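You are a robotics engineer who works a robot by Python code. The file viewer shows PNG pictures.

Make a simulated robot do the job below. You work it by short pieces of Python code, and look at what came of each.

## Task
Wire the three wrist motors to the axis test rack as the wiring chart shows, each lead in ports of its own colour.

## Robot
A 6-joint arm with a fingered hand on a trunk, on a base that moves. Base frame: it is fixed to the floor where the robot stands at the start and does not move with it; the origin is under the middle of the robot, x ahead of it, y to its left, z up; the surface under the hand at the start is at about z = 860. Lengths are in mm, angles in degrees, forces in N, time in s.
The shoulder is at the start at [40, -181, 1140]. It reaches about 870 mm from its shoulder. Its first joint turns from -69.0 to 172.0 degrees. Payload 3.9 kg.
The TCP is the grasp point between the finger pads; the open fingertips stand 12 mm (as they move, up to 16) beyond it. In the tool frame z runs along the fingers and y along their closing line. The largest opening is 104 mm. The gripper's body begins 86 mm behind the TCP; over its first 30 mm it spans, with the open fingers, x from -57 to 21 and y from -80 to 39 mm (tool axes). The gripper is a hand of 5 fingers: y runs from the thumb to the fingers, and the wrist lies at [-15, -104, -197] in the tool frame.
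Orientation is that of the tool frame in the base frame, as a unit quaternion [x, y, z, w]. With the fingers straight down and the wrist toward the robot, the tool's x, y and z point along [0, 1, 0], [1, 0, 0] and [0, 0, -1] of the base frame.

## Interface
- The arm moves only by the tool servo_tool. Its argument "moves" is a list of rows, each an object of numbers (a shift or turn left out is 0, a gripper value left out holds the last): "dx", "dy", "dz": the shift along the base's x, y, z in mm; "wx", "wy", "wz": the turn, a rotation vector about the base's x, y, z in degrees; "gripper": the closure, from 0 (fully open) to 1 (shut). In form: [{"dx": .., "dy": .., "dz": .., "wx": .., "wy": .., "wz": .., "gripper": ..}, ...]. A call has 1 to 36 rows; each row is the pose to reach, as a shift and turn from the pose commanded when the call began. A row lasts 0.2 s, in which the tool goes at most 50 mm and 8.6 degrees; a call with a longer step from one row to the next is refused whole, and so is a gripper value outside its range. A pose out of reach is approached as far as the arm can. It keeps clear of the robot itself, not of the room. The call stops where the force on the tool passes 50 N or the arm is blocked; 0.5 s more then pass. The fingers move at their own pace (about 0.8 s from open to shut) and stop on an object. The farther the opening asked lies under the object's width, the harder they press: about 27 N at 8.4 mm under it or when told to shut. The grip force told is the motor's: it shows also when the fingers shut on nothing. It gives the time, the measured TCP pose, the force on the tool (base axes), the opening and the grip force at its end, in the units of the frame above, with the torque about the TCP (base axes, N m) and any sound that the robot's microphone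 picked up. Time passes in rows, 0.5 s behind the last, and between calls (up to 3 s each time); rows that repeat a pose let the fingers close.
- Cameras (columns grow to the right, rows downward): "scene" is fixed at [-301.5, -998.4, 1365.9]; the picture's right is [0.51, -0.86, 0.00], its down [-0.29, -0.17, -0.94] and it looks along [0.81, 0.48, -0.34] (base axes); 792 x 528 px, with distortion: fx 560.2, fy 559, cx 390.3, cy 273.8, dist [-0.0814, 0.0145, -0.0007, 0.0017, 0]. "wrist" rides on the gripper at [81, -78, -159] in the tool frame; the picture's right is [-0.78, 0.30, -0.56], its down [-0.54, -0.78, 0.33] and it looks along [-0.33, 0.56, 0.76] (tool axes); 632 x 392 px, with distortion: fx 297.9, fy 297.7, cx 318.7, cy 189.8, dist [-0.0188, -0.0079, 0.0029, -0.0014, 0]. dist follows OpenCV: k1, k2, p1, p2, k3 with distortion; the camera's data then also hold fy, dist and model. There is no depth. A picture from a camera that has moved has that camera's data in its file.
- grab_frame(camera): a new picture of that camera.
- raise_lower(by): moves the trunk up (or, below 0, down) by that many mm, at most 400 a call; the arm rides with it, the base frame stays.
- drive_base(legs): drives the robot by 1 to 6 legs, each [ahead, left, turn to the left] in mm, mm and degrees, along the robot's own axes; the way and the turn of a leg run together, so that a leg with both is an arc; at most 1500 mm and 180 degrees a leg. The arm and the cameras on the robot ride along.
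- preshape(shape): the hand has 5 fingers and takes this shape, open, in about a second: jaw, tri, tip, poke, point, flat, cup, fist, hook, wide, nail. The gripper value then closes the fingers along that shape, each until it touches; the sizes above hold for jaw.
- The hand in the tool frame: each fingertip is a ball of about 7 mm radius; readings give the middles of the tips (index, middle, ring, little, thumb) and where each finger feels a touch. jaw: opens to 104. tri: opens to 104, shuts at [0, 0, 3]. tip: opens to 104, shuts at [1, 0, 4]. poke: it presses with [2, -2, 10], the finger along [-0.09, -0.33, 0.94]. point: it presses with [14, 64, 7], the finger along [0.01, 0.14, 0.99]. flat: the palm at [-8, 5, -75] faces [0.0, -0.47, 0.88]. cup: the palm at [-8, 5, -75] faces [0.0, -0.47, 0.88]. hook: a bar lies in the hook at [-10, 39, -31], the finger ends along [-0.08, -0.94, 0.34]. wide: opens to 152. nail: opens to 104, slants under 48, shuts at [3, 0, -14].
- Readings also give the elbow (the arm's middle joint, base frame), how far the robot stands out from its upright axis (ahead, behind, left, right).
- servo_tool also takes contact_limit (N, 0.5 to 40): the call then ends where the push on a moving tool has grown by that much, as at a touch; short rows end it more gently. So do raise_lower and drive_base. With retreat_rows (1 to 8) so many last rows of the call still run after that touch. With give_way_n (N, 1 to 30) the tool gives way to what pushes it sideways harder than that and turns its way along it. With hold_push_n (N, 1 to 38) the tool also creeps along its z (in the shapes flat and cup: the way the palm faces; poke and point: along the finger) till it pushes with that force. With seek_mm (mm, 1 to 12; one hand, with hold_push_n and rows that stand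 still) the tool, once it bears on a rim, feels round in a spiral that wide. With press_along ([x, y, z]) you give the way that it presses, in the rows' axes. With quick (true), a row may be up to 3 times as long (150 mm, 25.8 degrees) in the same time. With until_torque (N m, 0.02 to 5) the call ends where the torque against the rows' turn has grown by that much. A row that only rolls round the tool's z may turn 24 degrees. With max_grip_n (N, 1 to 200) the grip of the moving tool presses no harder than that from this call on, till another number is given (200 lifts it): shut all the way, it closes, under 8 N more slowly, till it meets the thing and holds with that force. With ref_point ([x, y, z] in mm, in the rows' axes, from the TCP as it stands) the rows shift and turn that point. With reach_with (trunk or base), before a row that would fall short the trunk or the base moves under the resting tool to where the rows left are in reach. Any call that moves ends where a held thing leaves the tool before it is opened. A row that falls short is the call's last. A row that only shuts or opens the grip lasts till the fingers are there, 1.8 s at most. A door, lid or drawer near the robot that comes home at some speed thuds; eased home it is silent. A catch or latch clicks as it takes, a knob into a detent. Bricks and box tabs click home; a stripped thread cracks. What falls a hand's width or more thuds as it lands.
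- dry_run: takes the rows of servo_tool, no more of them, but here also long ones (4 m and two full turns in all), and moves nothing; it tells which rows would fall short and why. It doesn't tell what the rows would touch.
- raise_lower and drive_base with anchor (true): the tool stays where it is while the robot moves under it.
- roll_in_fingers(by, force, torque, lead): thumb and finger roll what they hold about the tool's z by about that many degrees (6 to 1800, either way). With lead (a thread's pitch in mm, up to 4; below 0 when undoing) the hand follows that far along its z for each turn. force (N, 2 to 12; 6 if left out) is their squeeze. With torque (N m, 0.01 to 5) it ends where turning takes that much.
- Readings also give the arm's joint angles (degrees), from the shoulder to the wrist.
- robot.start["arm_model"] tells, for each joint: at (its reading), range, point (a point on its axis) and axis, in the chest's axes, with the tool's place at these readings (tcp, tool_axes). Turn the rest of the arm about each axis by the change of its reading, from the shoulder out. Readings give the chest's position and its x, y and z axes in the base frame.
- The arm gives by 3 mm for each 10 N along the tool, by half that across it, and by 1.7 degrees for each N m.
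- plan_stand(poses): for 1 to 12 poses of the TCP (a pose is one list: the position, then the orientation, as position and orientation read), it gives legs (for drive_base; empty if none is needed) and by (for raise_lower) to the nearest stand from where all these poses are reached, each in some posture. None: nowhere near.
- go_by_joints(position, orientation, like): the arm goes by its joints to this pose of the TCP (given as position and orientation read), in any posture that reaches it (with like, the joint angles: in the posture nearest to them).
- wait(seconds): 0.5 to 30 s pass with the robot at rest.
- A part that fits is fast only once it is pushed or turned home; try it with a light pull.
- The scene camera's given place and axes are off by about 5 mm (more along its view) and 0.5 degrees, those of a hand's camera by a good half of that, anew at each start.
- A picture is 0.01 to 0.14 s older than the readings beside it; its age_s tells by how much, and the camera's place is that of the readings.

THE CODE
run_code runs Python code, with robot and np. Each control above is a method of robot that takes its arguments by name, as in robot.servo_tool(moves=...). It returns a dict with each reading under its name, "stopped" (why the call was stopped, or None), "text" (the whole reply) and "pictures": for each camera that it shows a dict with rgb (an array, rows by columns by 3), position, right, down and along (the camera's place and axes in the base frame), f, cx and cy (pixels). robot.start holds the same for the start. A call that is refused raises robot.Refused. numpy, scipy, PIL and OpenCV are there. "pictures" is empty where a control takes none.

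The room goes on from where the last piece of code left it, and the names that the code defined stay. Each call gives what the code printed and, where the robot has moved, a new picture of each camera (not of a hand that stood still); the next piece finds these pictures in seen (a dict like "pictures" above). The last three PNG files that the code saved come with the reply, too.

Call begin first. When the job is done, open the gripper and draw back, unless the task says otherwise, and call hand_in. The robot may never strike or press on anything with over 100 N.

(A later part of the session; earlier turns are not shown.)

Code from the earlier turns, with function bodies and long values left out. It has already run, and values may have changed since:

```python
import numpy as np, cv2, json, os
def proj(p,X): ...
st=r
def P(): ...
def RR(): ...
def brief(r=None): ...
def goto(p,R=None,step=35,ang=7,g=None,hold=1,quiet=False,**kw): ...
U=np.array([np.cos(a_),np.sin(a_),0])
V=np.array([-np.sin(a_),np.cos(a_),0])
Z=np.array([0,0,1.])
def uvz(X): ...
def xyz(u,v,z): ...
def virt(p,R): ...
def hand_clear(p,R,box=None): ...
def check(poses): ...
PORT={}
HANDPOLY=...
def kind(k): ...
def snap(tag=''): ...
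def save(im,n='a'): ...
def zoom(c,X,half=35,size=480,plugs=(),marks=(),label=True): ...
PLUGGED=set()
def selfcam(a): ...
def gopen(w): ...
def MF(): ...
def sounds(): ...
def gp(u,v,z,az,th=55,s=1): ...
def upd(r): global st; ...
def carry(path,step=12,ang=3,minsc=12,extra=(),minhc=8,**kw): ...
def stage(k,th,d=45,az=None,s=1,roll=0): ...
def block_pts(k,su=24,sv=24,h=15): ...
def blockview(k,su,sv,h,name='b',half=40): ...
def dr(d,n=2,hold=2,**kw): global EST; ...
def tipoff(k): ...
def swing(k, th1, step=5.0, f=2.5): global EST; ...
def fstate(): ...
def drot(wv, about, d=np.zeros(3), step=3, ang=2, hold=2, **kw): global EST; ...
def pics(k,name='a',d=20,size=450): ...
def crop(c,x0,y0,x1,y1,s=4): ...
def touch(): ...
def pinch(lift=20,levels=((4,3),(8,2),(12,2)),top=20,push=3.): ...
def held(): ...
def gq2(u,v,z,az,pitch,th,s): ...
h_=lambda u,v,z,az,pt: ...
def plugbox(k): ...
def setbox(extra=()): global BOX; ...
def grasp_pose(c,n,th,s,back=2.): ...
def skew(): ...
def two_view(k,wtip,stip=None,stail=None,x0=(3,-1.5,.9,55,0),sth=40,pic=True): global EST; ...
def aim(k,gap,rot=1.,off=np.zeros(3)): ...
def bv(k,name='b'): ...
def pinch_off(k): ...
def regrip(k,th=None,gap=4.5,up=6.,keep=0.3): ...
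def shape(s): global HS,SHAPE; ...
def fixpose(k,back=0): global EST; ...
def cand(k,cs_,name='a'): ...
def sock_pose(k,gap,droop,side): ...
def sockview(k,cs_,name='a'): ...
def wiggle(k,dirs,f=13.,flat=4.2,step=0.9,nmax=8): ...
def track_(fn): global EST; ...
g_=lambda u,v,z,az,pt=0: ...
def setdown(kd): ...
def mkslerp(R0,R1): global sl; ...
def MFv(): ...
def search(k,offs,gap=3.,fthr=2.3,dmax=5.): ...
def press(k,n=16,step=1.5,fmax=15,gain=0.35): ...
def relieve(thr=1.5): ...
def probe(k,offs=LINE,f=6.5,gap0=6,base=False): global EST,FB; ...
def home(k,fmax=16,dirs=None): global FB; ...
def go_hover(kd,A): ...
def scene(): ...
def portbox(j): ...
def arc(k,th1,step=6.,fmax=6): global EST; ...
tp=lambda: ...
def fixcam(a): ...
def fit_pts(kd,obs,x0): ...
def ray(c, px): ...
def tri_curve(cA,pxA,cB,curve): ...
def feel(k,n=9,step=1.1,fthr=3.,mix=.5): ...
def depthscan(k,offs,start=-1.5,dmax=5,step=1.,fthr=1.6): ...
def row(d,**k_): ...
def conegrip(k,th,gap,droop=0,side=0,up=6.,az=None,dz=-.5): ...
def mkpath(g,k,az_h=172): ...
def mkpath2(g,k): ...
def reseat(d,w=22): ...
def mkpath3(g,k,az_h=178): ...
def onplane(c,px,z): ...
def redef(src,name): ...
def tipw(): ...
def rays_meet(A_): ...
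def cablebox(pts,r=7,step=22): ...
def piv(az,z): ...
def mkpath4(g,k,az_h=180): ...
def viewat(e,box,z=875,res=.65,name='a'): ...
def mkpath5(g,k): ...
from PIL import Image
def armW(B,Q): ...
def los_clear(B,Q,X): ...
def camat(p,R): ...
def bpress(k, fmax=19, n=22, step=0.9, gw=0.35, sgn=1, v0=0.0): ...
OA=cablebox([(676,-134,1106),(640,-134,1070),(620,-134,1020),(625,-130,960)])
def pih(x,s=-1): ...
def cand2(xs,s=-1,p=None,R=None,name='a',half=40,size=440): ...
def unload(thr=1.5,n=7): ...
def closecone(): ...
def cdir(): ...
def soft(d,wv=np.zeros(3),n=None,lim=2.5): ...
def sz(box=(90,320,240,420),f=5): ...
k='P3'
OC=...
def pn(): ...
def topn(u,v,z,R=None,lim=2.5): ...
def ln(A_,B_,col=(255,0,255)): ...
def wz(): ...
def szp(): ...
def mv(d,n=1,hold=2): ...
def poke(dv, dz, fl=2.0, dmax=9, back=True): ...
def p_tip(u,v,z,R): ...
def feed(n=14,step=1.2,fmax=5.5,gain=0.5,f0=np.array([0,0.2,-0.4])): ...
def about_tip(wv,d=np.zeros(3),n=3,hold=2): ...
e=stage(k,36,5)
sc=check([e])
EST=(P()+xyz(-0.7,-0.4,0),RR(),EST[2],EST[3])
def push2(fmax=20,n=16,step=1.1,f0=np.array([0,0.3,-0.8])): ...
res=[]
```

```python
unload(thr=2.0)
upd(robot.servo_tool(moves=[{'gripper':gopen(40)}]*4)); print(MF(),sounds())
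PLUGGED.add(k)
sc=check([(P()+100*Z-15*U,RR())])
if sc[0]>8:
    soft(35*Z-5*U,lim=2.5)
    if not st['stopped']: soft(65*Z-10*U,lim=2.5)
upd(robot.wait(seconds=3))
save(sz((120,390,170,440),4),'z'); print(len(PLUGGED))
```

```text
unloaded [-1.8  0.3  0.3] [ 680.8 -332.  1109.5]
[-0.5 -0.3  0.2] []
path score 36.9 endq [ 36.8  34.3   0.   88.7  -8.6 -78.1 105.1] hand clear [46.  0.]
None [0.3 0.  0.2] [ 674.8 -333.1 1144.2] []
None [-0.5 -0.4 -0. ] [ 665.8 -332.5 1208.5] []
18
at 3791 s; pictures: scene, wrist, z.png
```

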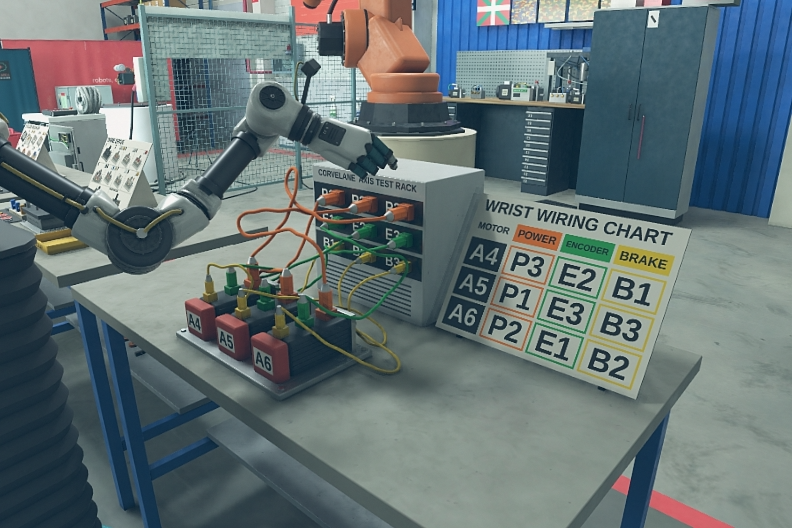

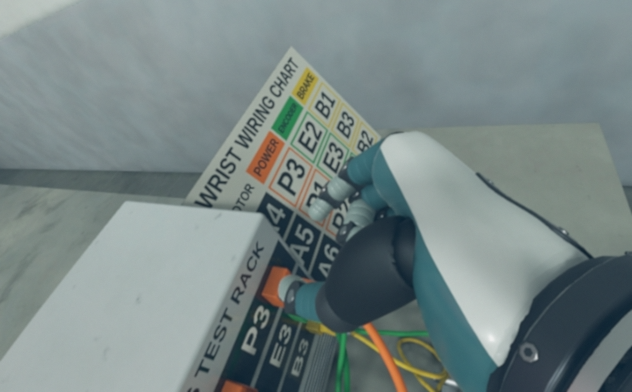

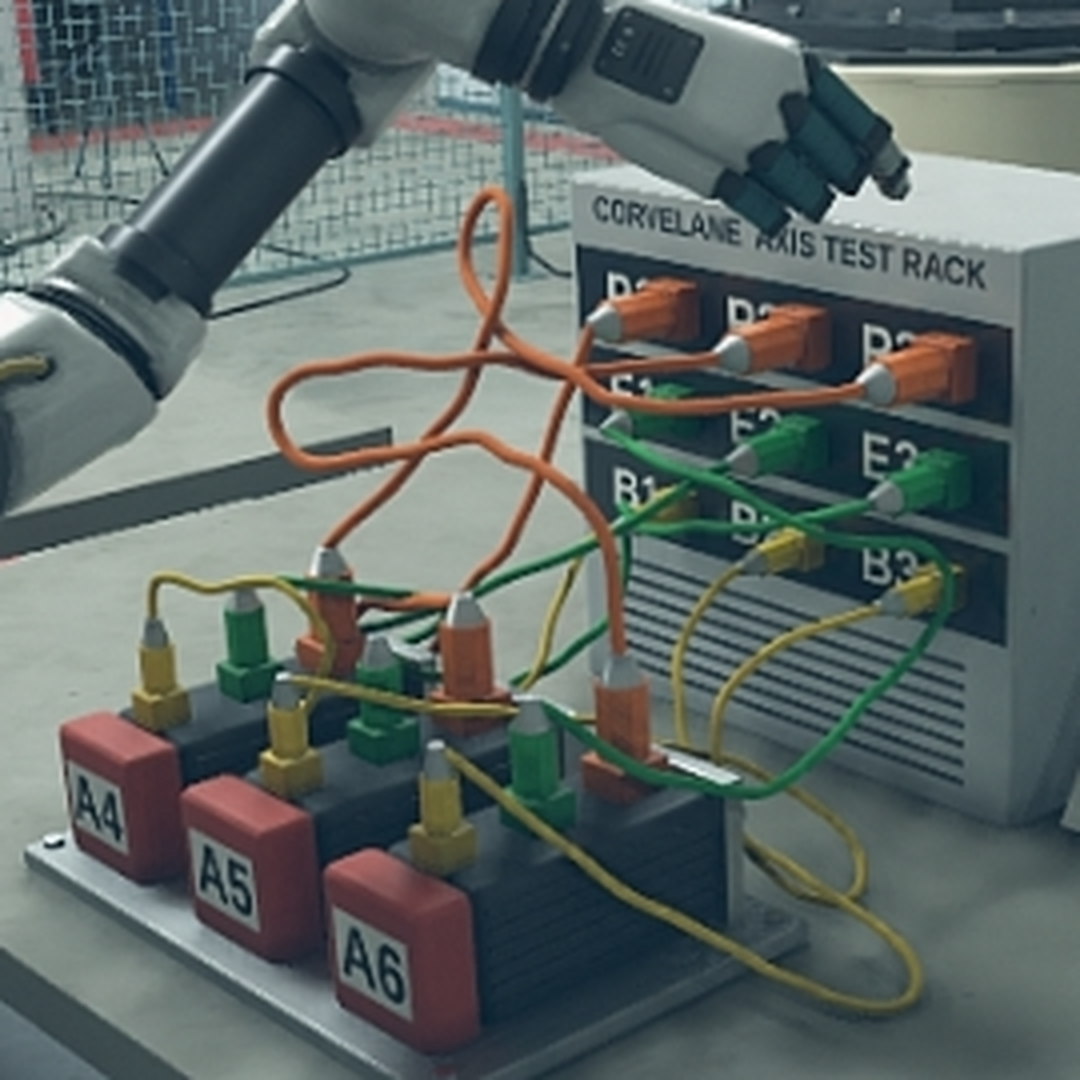

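```python
OB=cablebox([(674,-333,1106),(620,-300,1105),(590,-200,1125),(590,-130,1190),(570,-110,1205),(560,-100,1100),(528,-92,1011)])
setbox(OA+OC+OB)
allk=sorted(PORT.keys())
def vis_all(e,ks):
    c=virt(*e); out=[]
    for kk in ks:
        q=np.ravel(proj(c,PORT[kk])); d=np.linalg.norm(PORT[kk]-np.array(c['position']))
        ok=10<q[0]<622 and 10<q[1]<382 and cv2.pointPolygonTest(HANDPOLY,(float(q[0]),float(q[1])),True)<-8
        out.append('%s:%s%d'%(kk,'+' if ok else '-',d))
    return ' '.join(out)
for g_a in [(700,60,1100,-5,50),(690,40,1130,-10,50),(680,60,1080,-10,45),(520,130,1060,0,50),(480,120,1060,0,50)]:
    e=gp(*g_a,1); print(g_a,vis_all(e,allk),hand_clear(*e))
```

```text
(700, 60, 1100, -5, 50) A4B:-458 A4E:-434 A4P:-415 A5B:+526 A5E:+505 A5P:+489 A6B:+609 A6E:+591 A6P:+577 B1:+401 B2:+475 B3:+557 E1:+363 E2:+443 E3:+530 P1:+330 P2:+416 P3:-508 (np.float64(82.90529493319455), 4)
(690, 40, 1130, -10, 50) A4B:-470 A4E:-447 A4P:-428 A5B:+533 A5E:-513 A5P:-497 A6B:+611 A6E:+594 A6P:+580 B1:+413 B2:+482 B3:+560 E1:+371 E2:+446 E3:+529 P1:+333 P2:+415 P3:+504 (np.float64(78.43191072535073), 4)
(680, 60, 1080, -10, 45) A4B:+430 A4E:-408 A4P:-391 A5B:+504 A5E:+485 A5P:+471 A6B:+590 A6E:+574 A6P:+562 B1:+394 B2:+470 B3:+554 E1:+359 E2:+441 E3:+529 P1:+329 P2:+418 P3:-510 (np.float64(100.31802773640453), 4)
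(520, 130, 1060, 0, 50) A4B:-409 A4E:-407 A4P:+411 A5B:+499 A5E:+497 A5P:+501 A6B:+598 A6E:+596 A6P:+599 B1:+490 B2:+564 B3:+645 E1:+464 E2:-541 E3:-625 P1:-444 P2:-524 P3:-610 (np.float64(159.04536552311686), 5)
(480, 120, 1060, 0, 50) A4B:-399 A4E:-402 A4P:+411 A5B:+489 A5E:+491 A5P:+498 A6B:+587 A6E:+589 A6P:+595 B1:+505 B2:+575 B3:+653 E1:+480 E2:-553 E3:-634 P1:-461 P2:-536 P3:-619 (np.float64(154.98659197930698), 5)
at 3791 s; pictures: none, as the robot has not moved
```

```python
FV=[]
poses=[gp(680,-300,1270,0,50,1),gp(690,-150,1280,0,52,1),gp(690,50,1260,-3,52,1),gp(690,70,1110,-6,50,1),gp(510,130,1070,0,50,1)]
for i,e in enumerate(poses):
    r=carry([e],minsc=12,thr=16,minhc=15)
    if not r: print('stop at',i); break
    upd(robot.wait(seconds=0.6)); a=snap('fv'); c=selfcam(a); FV.append(c)
    print(i,vis_all((P(),RR()),allk))
```

```text
p [605.7, -425.4, 1274.0] F [-0.41, 0.0, 0.47] T [0.01, 0.01, 0.03] w 41.9 gf 0.0 q [58.6, 24.3, 0.0, 77.2, -18.4, -94.5, 85.4] 
0 A4B:-547 A4E:-529 A4P:-515 A5B:-532 A5E:-513 A5P:-499 A6B:-541 A6E:-523 A6P:+509 B1:-474 B2:+465 B3:-478 E1:-418 E2:+409 E3:-424 P1:-364 P2:+353 P3:-370
p [645.5, -281.1, 1282.3] F [0.0, 0.16, -0.03] T [-0.02, -0.03, 0.01] w 41.9 gf 0.1 q [62.1, 4.3, 0.0, 76.9, -37.4, -100.5, 86.1] 
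1 A4B:-547 A4E:-528 A4P:-513 A5B:-563 A5E:-544 A5P:-530 A6B:-601 A6E:-583 A6P:-570 B1:+476 B2:-499 B3:-539 E1:+420 E2:-445 E3:-490 P1:+364 P2:-393 P3:-443
restand [-55.  356.5   7.6 195. ] covers 6 / 6 score 27.7
anchor score 17.6 1 ((0, 1), (2,), (3,)) [ 81.1  24.6   0.   28.7 -24.5 -68.   88.4]
base [-54.6 357.3   6.2 192.5] drift [-0.6 -2.3 -1.4] q [82.5, 22.4, 0.0, 27.1, -26.2, -67.8, 88.9] w 41.9
p [683.2, -84.1, 1262.5] F [-0.11, 0.5, -0.11] T [0.03, -0.01, 0.0] w 41.9 gf 0.0 q [70.7, 2.8, 0.0, 48.3, -40.5, -86.6, 100.2] 
2 A4B:-574 A4E:-556 A4P:-541 A5B:-628 A5E:-611 A5P:-598 A6B:-697 A6E:-682 A6P:-670 B1:-524 B2:-580 B3:+648 E1:-475 E2:+537 E3:+609 P1:-429 P2:+497 P3:+574
p [686.8, -64.7, 1112.2] F [0.12, 0.06, -0.11] T [0.0, 0.0, -0.03] w 41.9 gf 0.1 q [56.2, 0.4, 0.0, 46.5, -45.4, -76.3, 116.5] 
3 A4B:-465 A4E:-442 A4P:-425 A5B:+534 A5E:+515 A5P:-499 A6B:+617 A6E:+600 A6P:+587 B1:+416 B2:+490 B3:+572 E1:+378 E2:+458 E3:+544 P1:+344 P2:+430 P3:-521
restand [-12.5 560.7  -5.  195. ] covers 5 / 5 score 32.5
anchor score 27.6 1 ((0, 1), (2,), (3,)) [ 61.8   9.1   0.   34.3 -34.  -59.6 106.3]
base [-16.7 558.2  -5.3 192.9] drift [0.6 0.4 0.5] q [61.7, 8.0, 0.0, 35.8, -35.2, -60.8, 106.3] w 41.9
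p [522.5, 31.0, 1074.0] F [-0.33, -0.04, -0.05] T [-0.02, -0.01, 0.02] w 41.9 gf 0.0 q [21.8, 10.0, 0.0, 101.8, -24.1, -83.3, 92.0] 
4 A4B:-417 A4E:-416 A4P:+421 A5B:+506 A5E:+505 A5P:+509 A6B:+604 A6E:+603 A6P:+606 B1:+502 B2:+575 B3:+654 E1:+475 E2:+551 E3:-634 P1:-454 P2:-533 P3:-618
at 3826 s; pictures: scene, wrist
```

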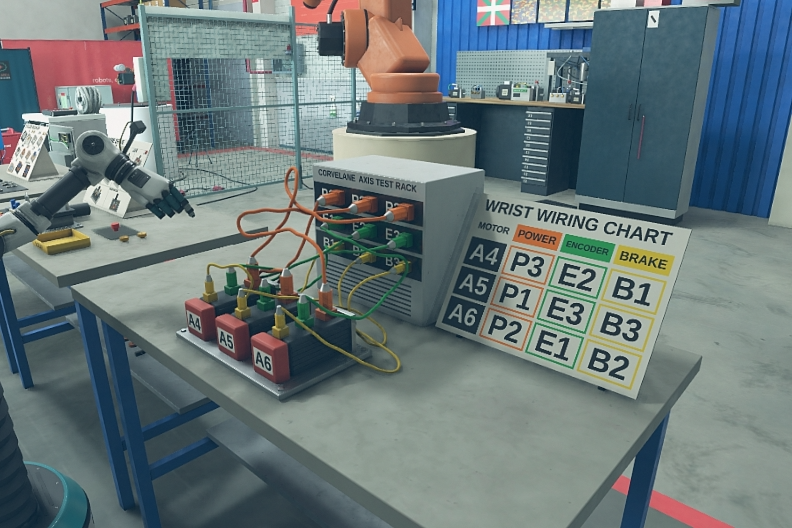

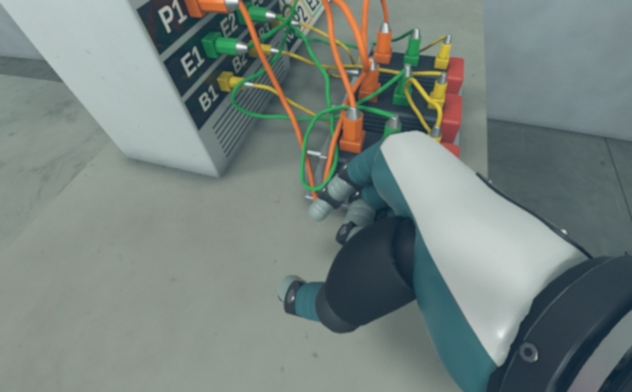

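```python
def big(c,box,f):
    im=c['rgb'][box[0]:box[1],box[2]:box[3]]
    return np.array(Image.fromarray(im).resize((im.shape[1]*f,im.shape[0]*f),Image.LANCZOS))
save(big(FV[3],(0,200,270,600),5),'x')
save(big(FV[4],(0,210,150,480),5),'y')
save(np.vstack([big(FV[0],(200,392,160,460),4),big(FV[1],(200,392,160,460),4)]),'z')
```

```text
at 3826 s; pictures: x.png, y.png, z.png
```

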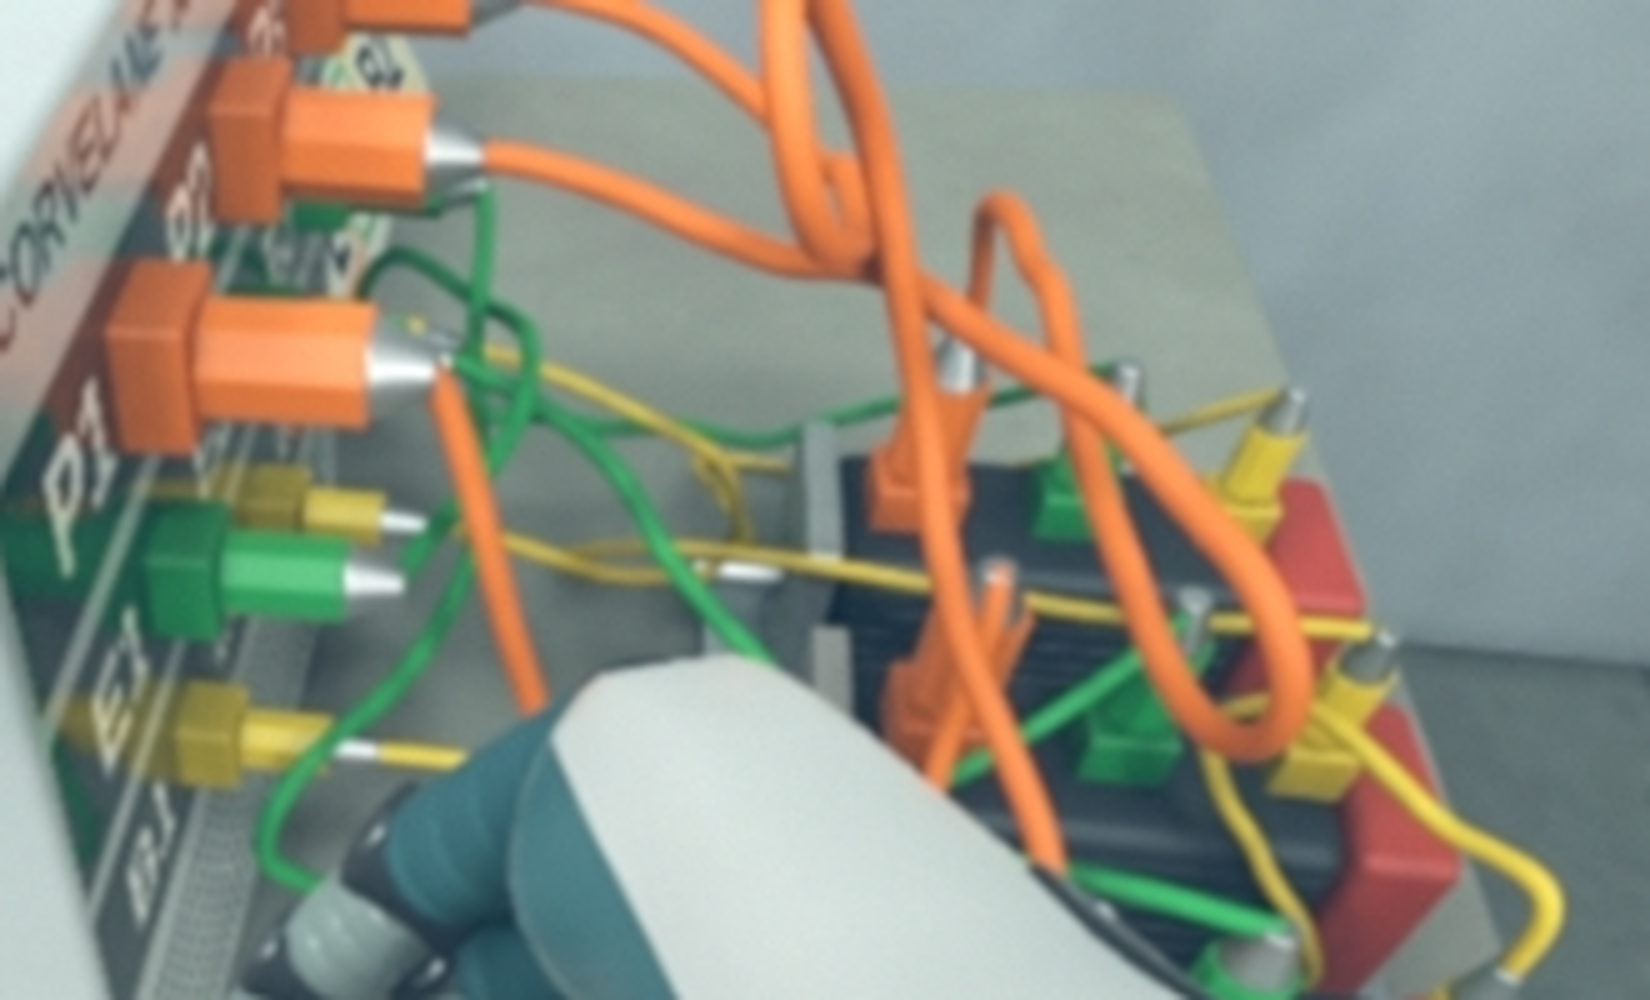

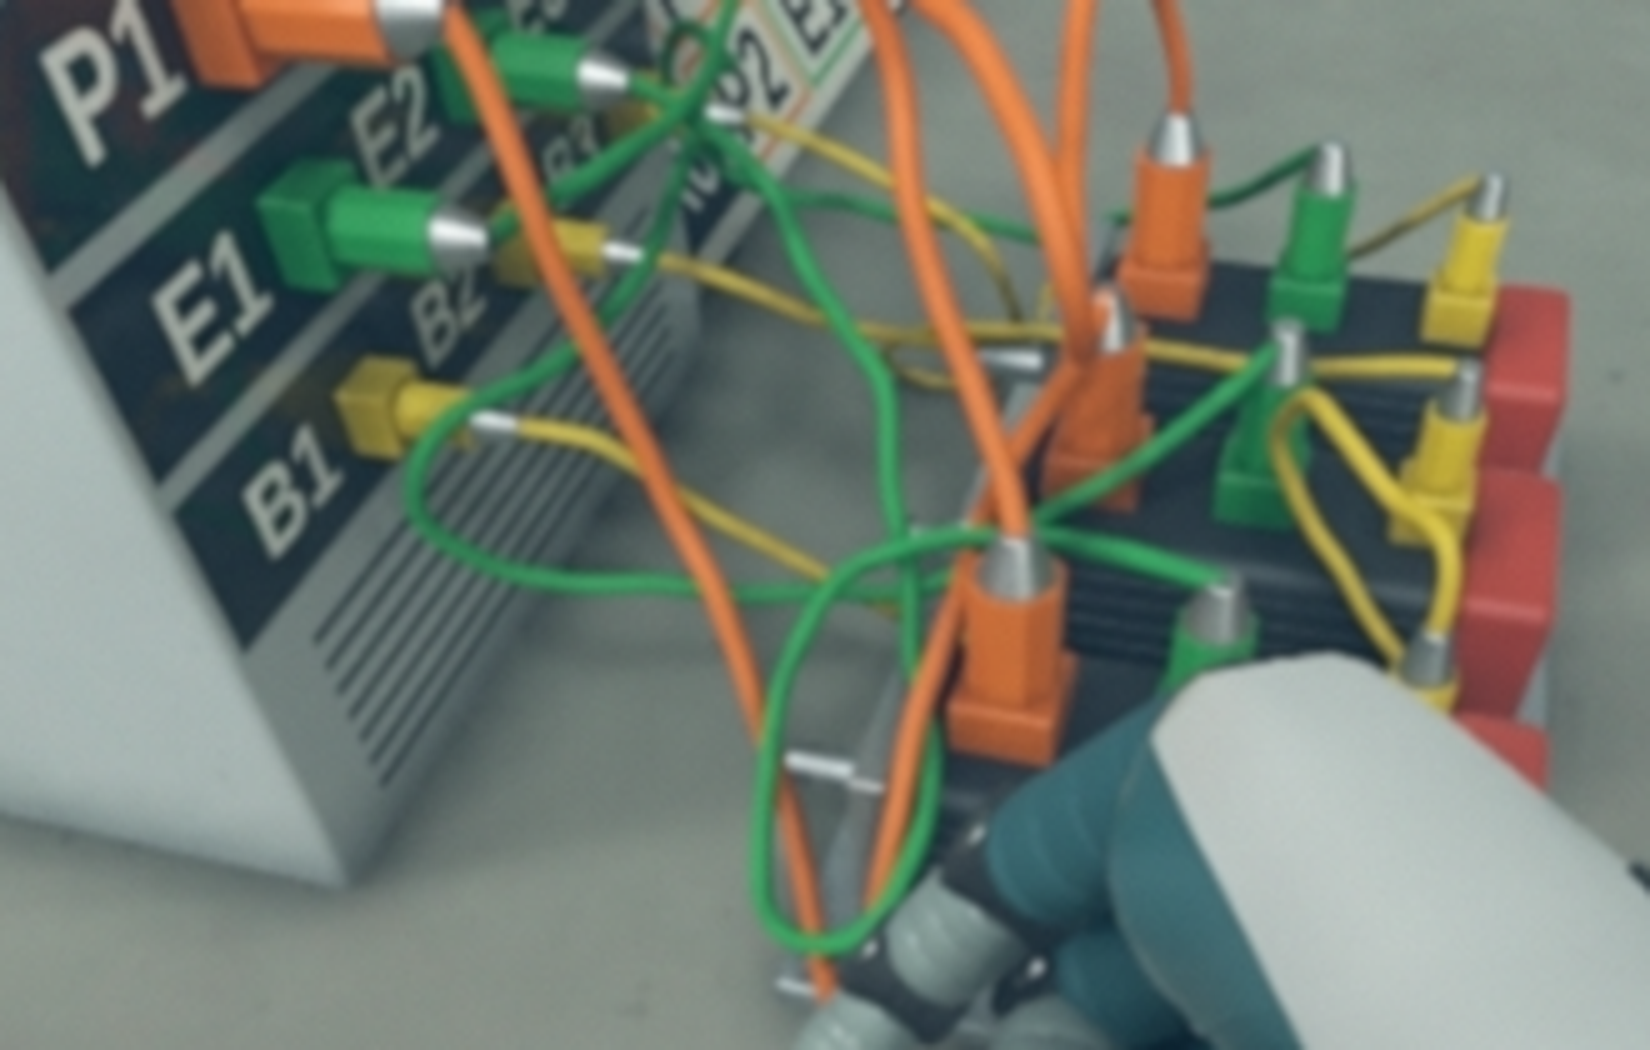

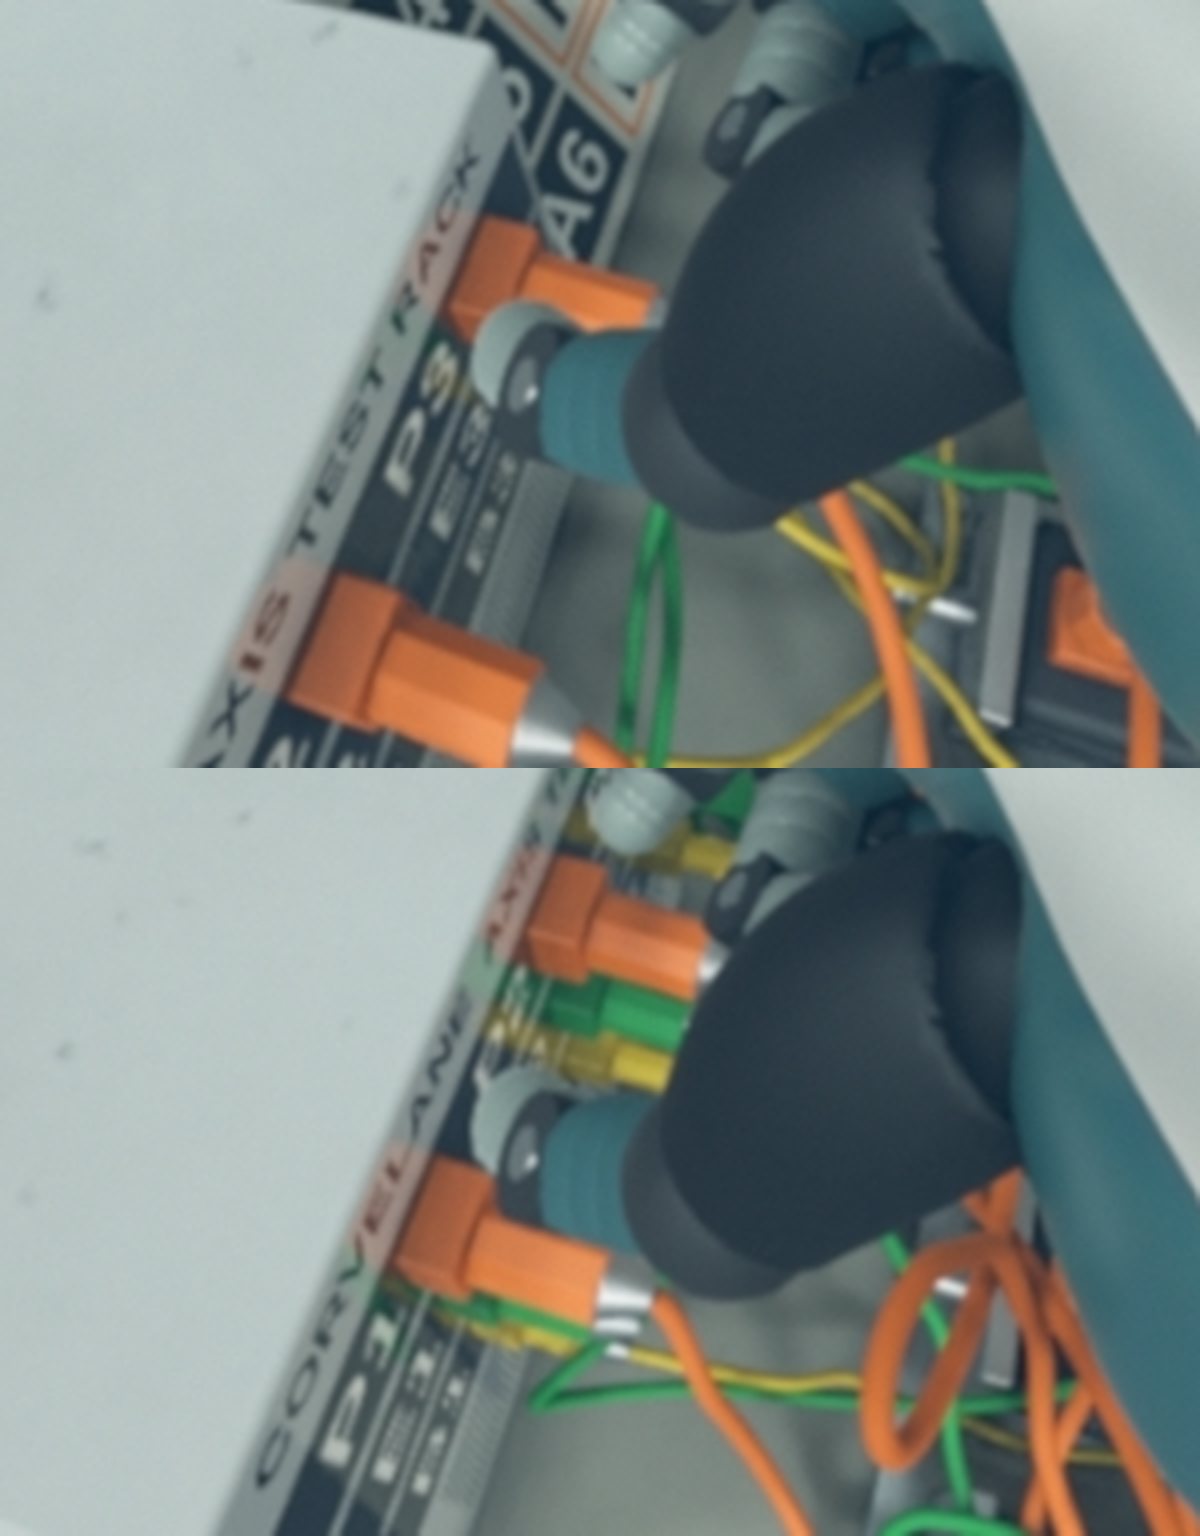

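```python
s_=scene()
order=['P1','P2','P3','A4P','A5P','A6P','E1','E2','E3','A4E','A5E','A6E','B1','B2','B3','A4B','A5B','A6B']
tl=[]
for kk in order:
    c_,n_=sock_pose(kk,0,0,0)
    t=np.ascontiguousarray(zoom(s_,c_,48,260,plugs=[(kind(kk),c_,n_)])); cv2.putText(t,kk,(4,18),0,0.6,(255,255,255),2); tl.append(t)
save(np.vstack([np.hstack(tl[i:i+6]) for i in (0,6,12)]),'x')
s0=robot.start['pictures']['scene']['rgb']
save(np.vstack([s0,s_['rgb']]),'y')
df=np.abs(s0.astype(int)-s_['rgb'].astype(int)).sum(2); save(np.clip(df*2,0,255).astype(np.uint8)[...,None].repeat(3,2),'z')
```

```text
code23:7: RuntimeWarning: invalid value encountered in divide
  e1=e1/np.linalg.norm(e1);e2=np.cross(n,e1)
code23:25: RuntimeWarning: invalid value encountered in cast
  for Xs in plug_pts(*pl): cv2.polylines(big,[(f(hull(c,Xs))*16).astype(np.int32)],True,(255,0,255),1,cv2.LINE_AA,4)
at 3826 s; pictures: x.png, y.png, z.png
```

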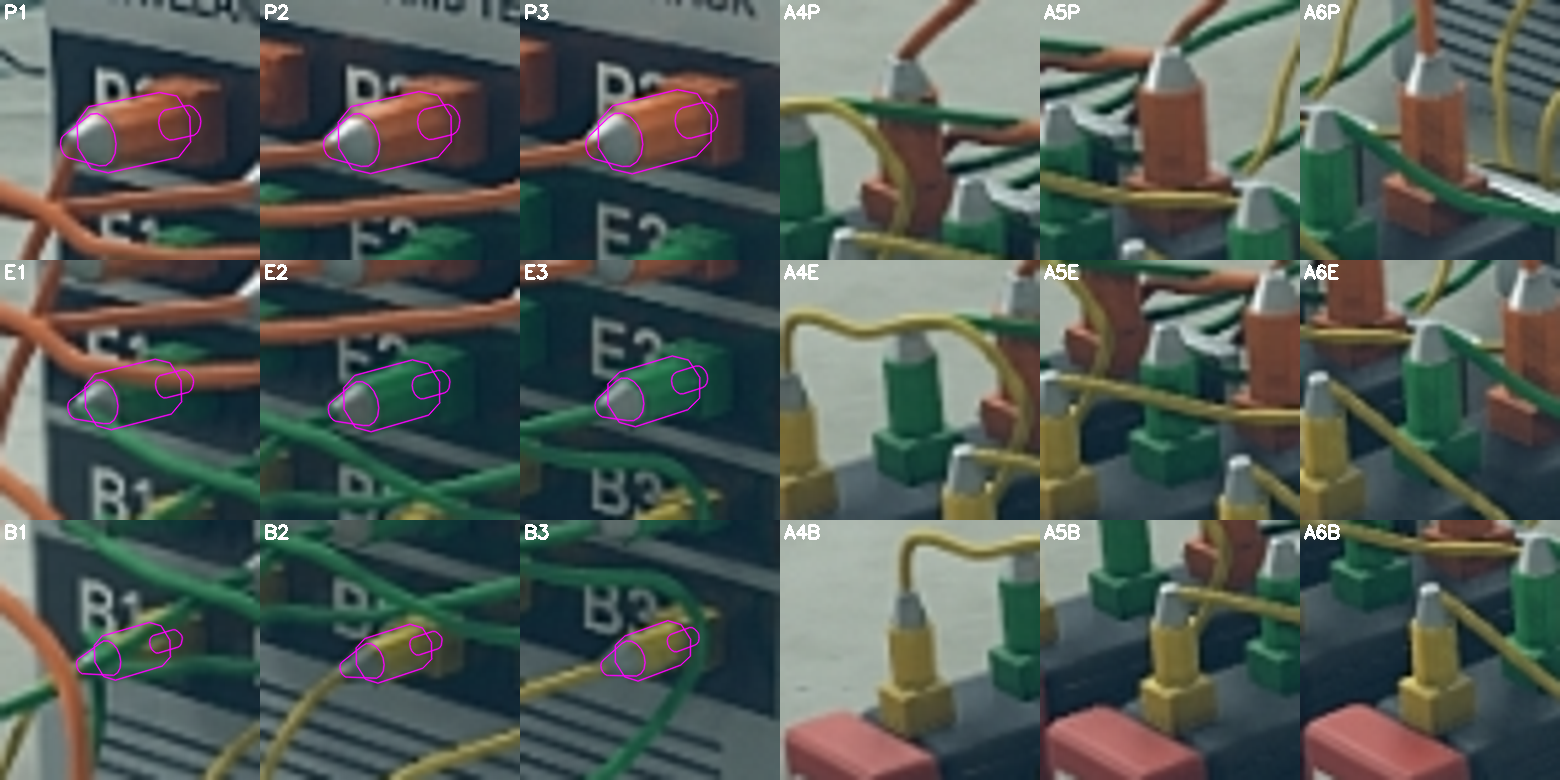

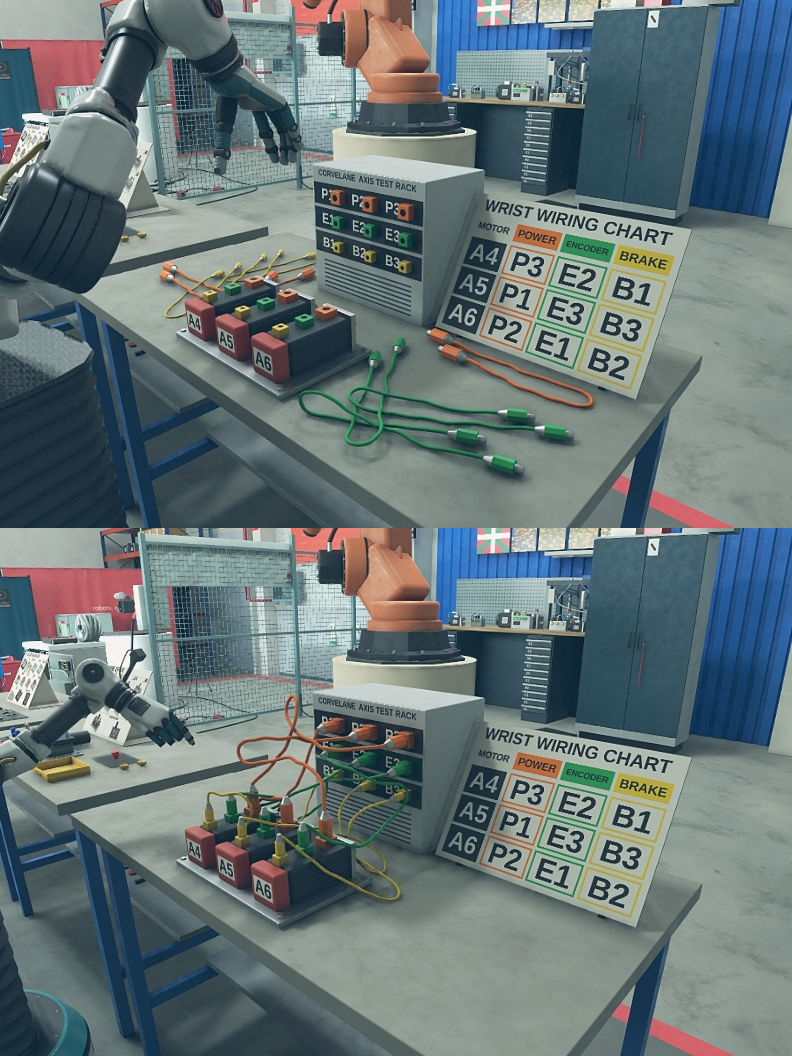

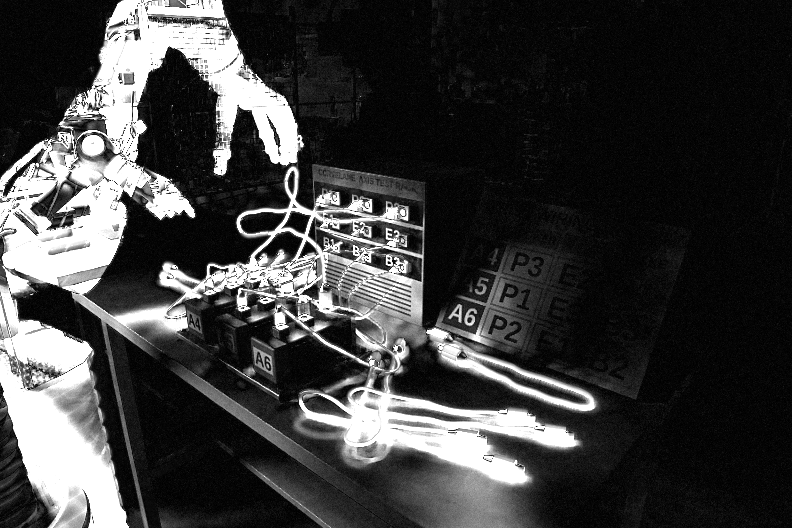

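```python
p1=P()+110*Z+40*V
sc=check([(p1,RR())])
if sc[0]>8: goto(p1,RR())
upd(robot.servo_tool(moves=[{'gripper':0}]*5))
upd(robot.drive_base(legs=[[-130,0,0]])); print(st['stopped'])
upd(robot.wait(seconds=5)); brief(); print(sounds(), uvz(P()))
save(sz((150,390,170,440),4),'z')
```

```text
path score 16.7 endq [ 35.3   3.3   0.  106.6 -30.  -98.3  81.2] hand clear [167.   5.]
p [529.7, 67.7, 1183.2] F [0.8, 0.1, -0.1] T [0.01, -0.01, 0.01] w 41.9 gf 0.0 q [35.1, 2.7, 0.0, 107.3, -31.0, -98.5, 80.5] 
None
p [405.1, 105.1, 1182.2] F [-0.07, 0.08, 0.06] T [-0.01, 0.0, 0.03] w 91.7 gf 0.1 q [35.0, 2.5, 0.0, 107.4, -31.4, -98.1, 80.4] 
[] [ 377.   181.8 1182.2]
at 3841 s; pictures: scene, wrist, z.png
```

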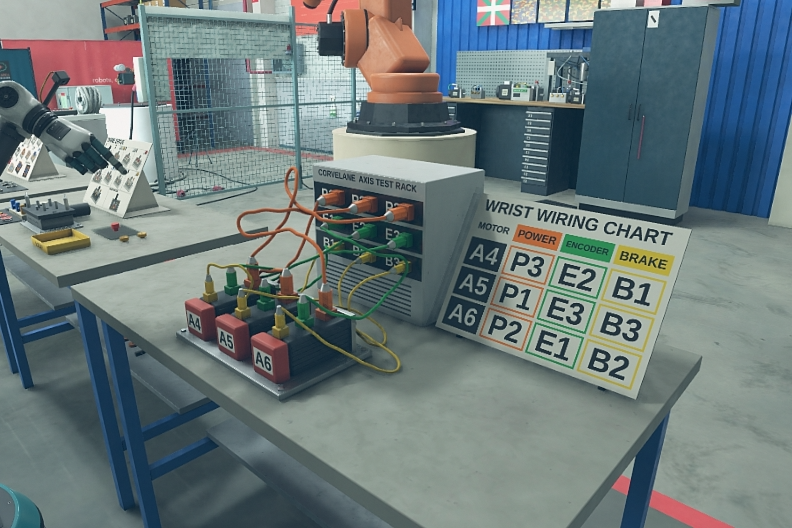

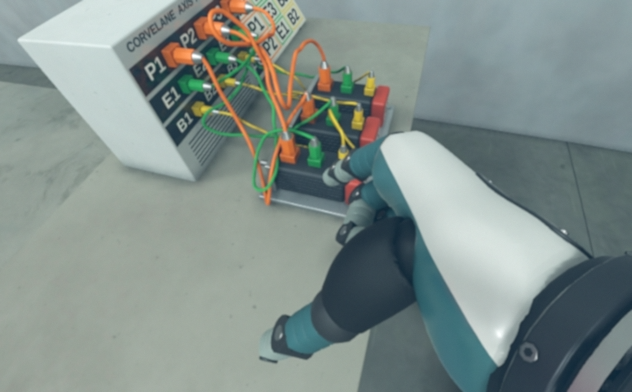

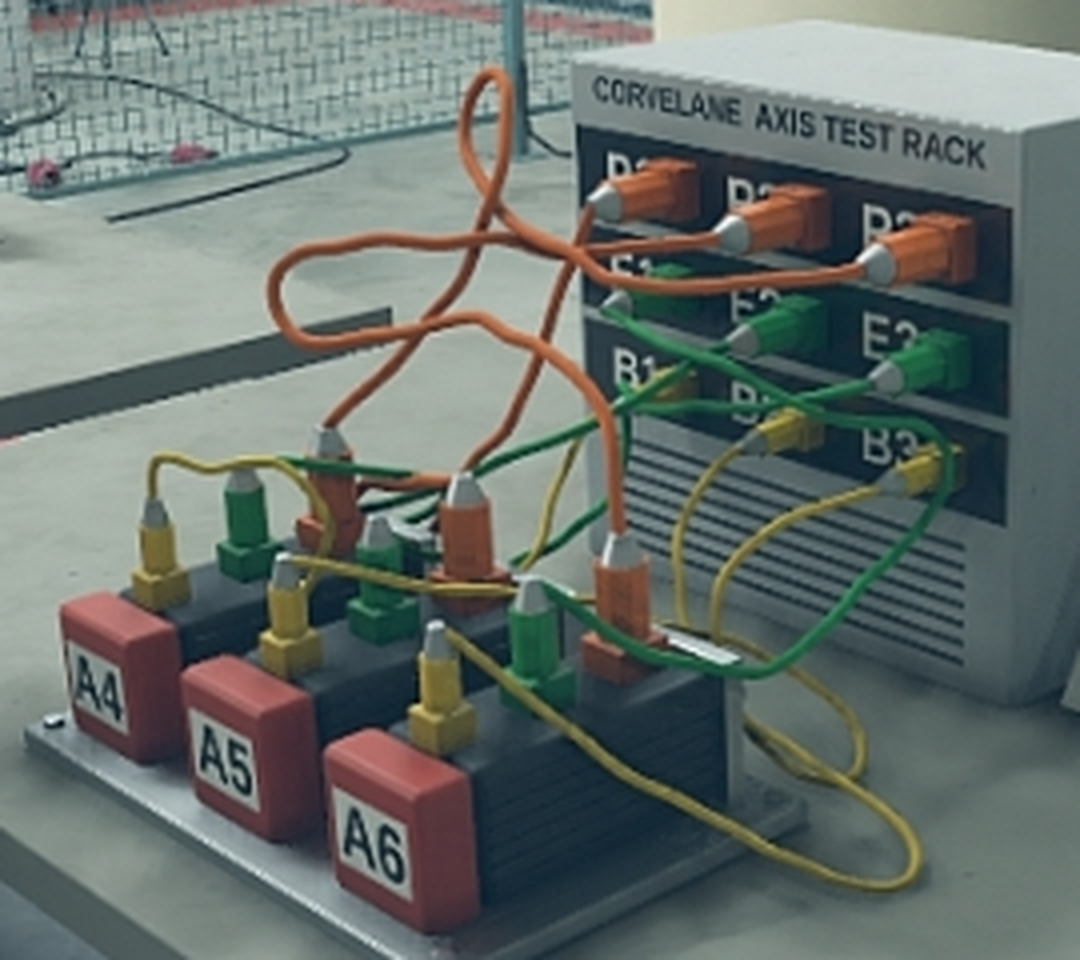

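Request:
hand_in()

```text
Handed in.
```

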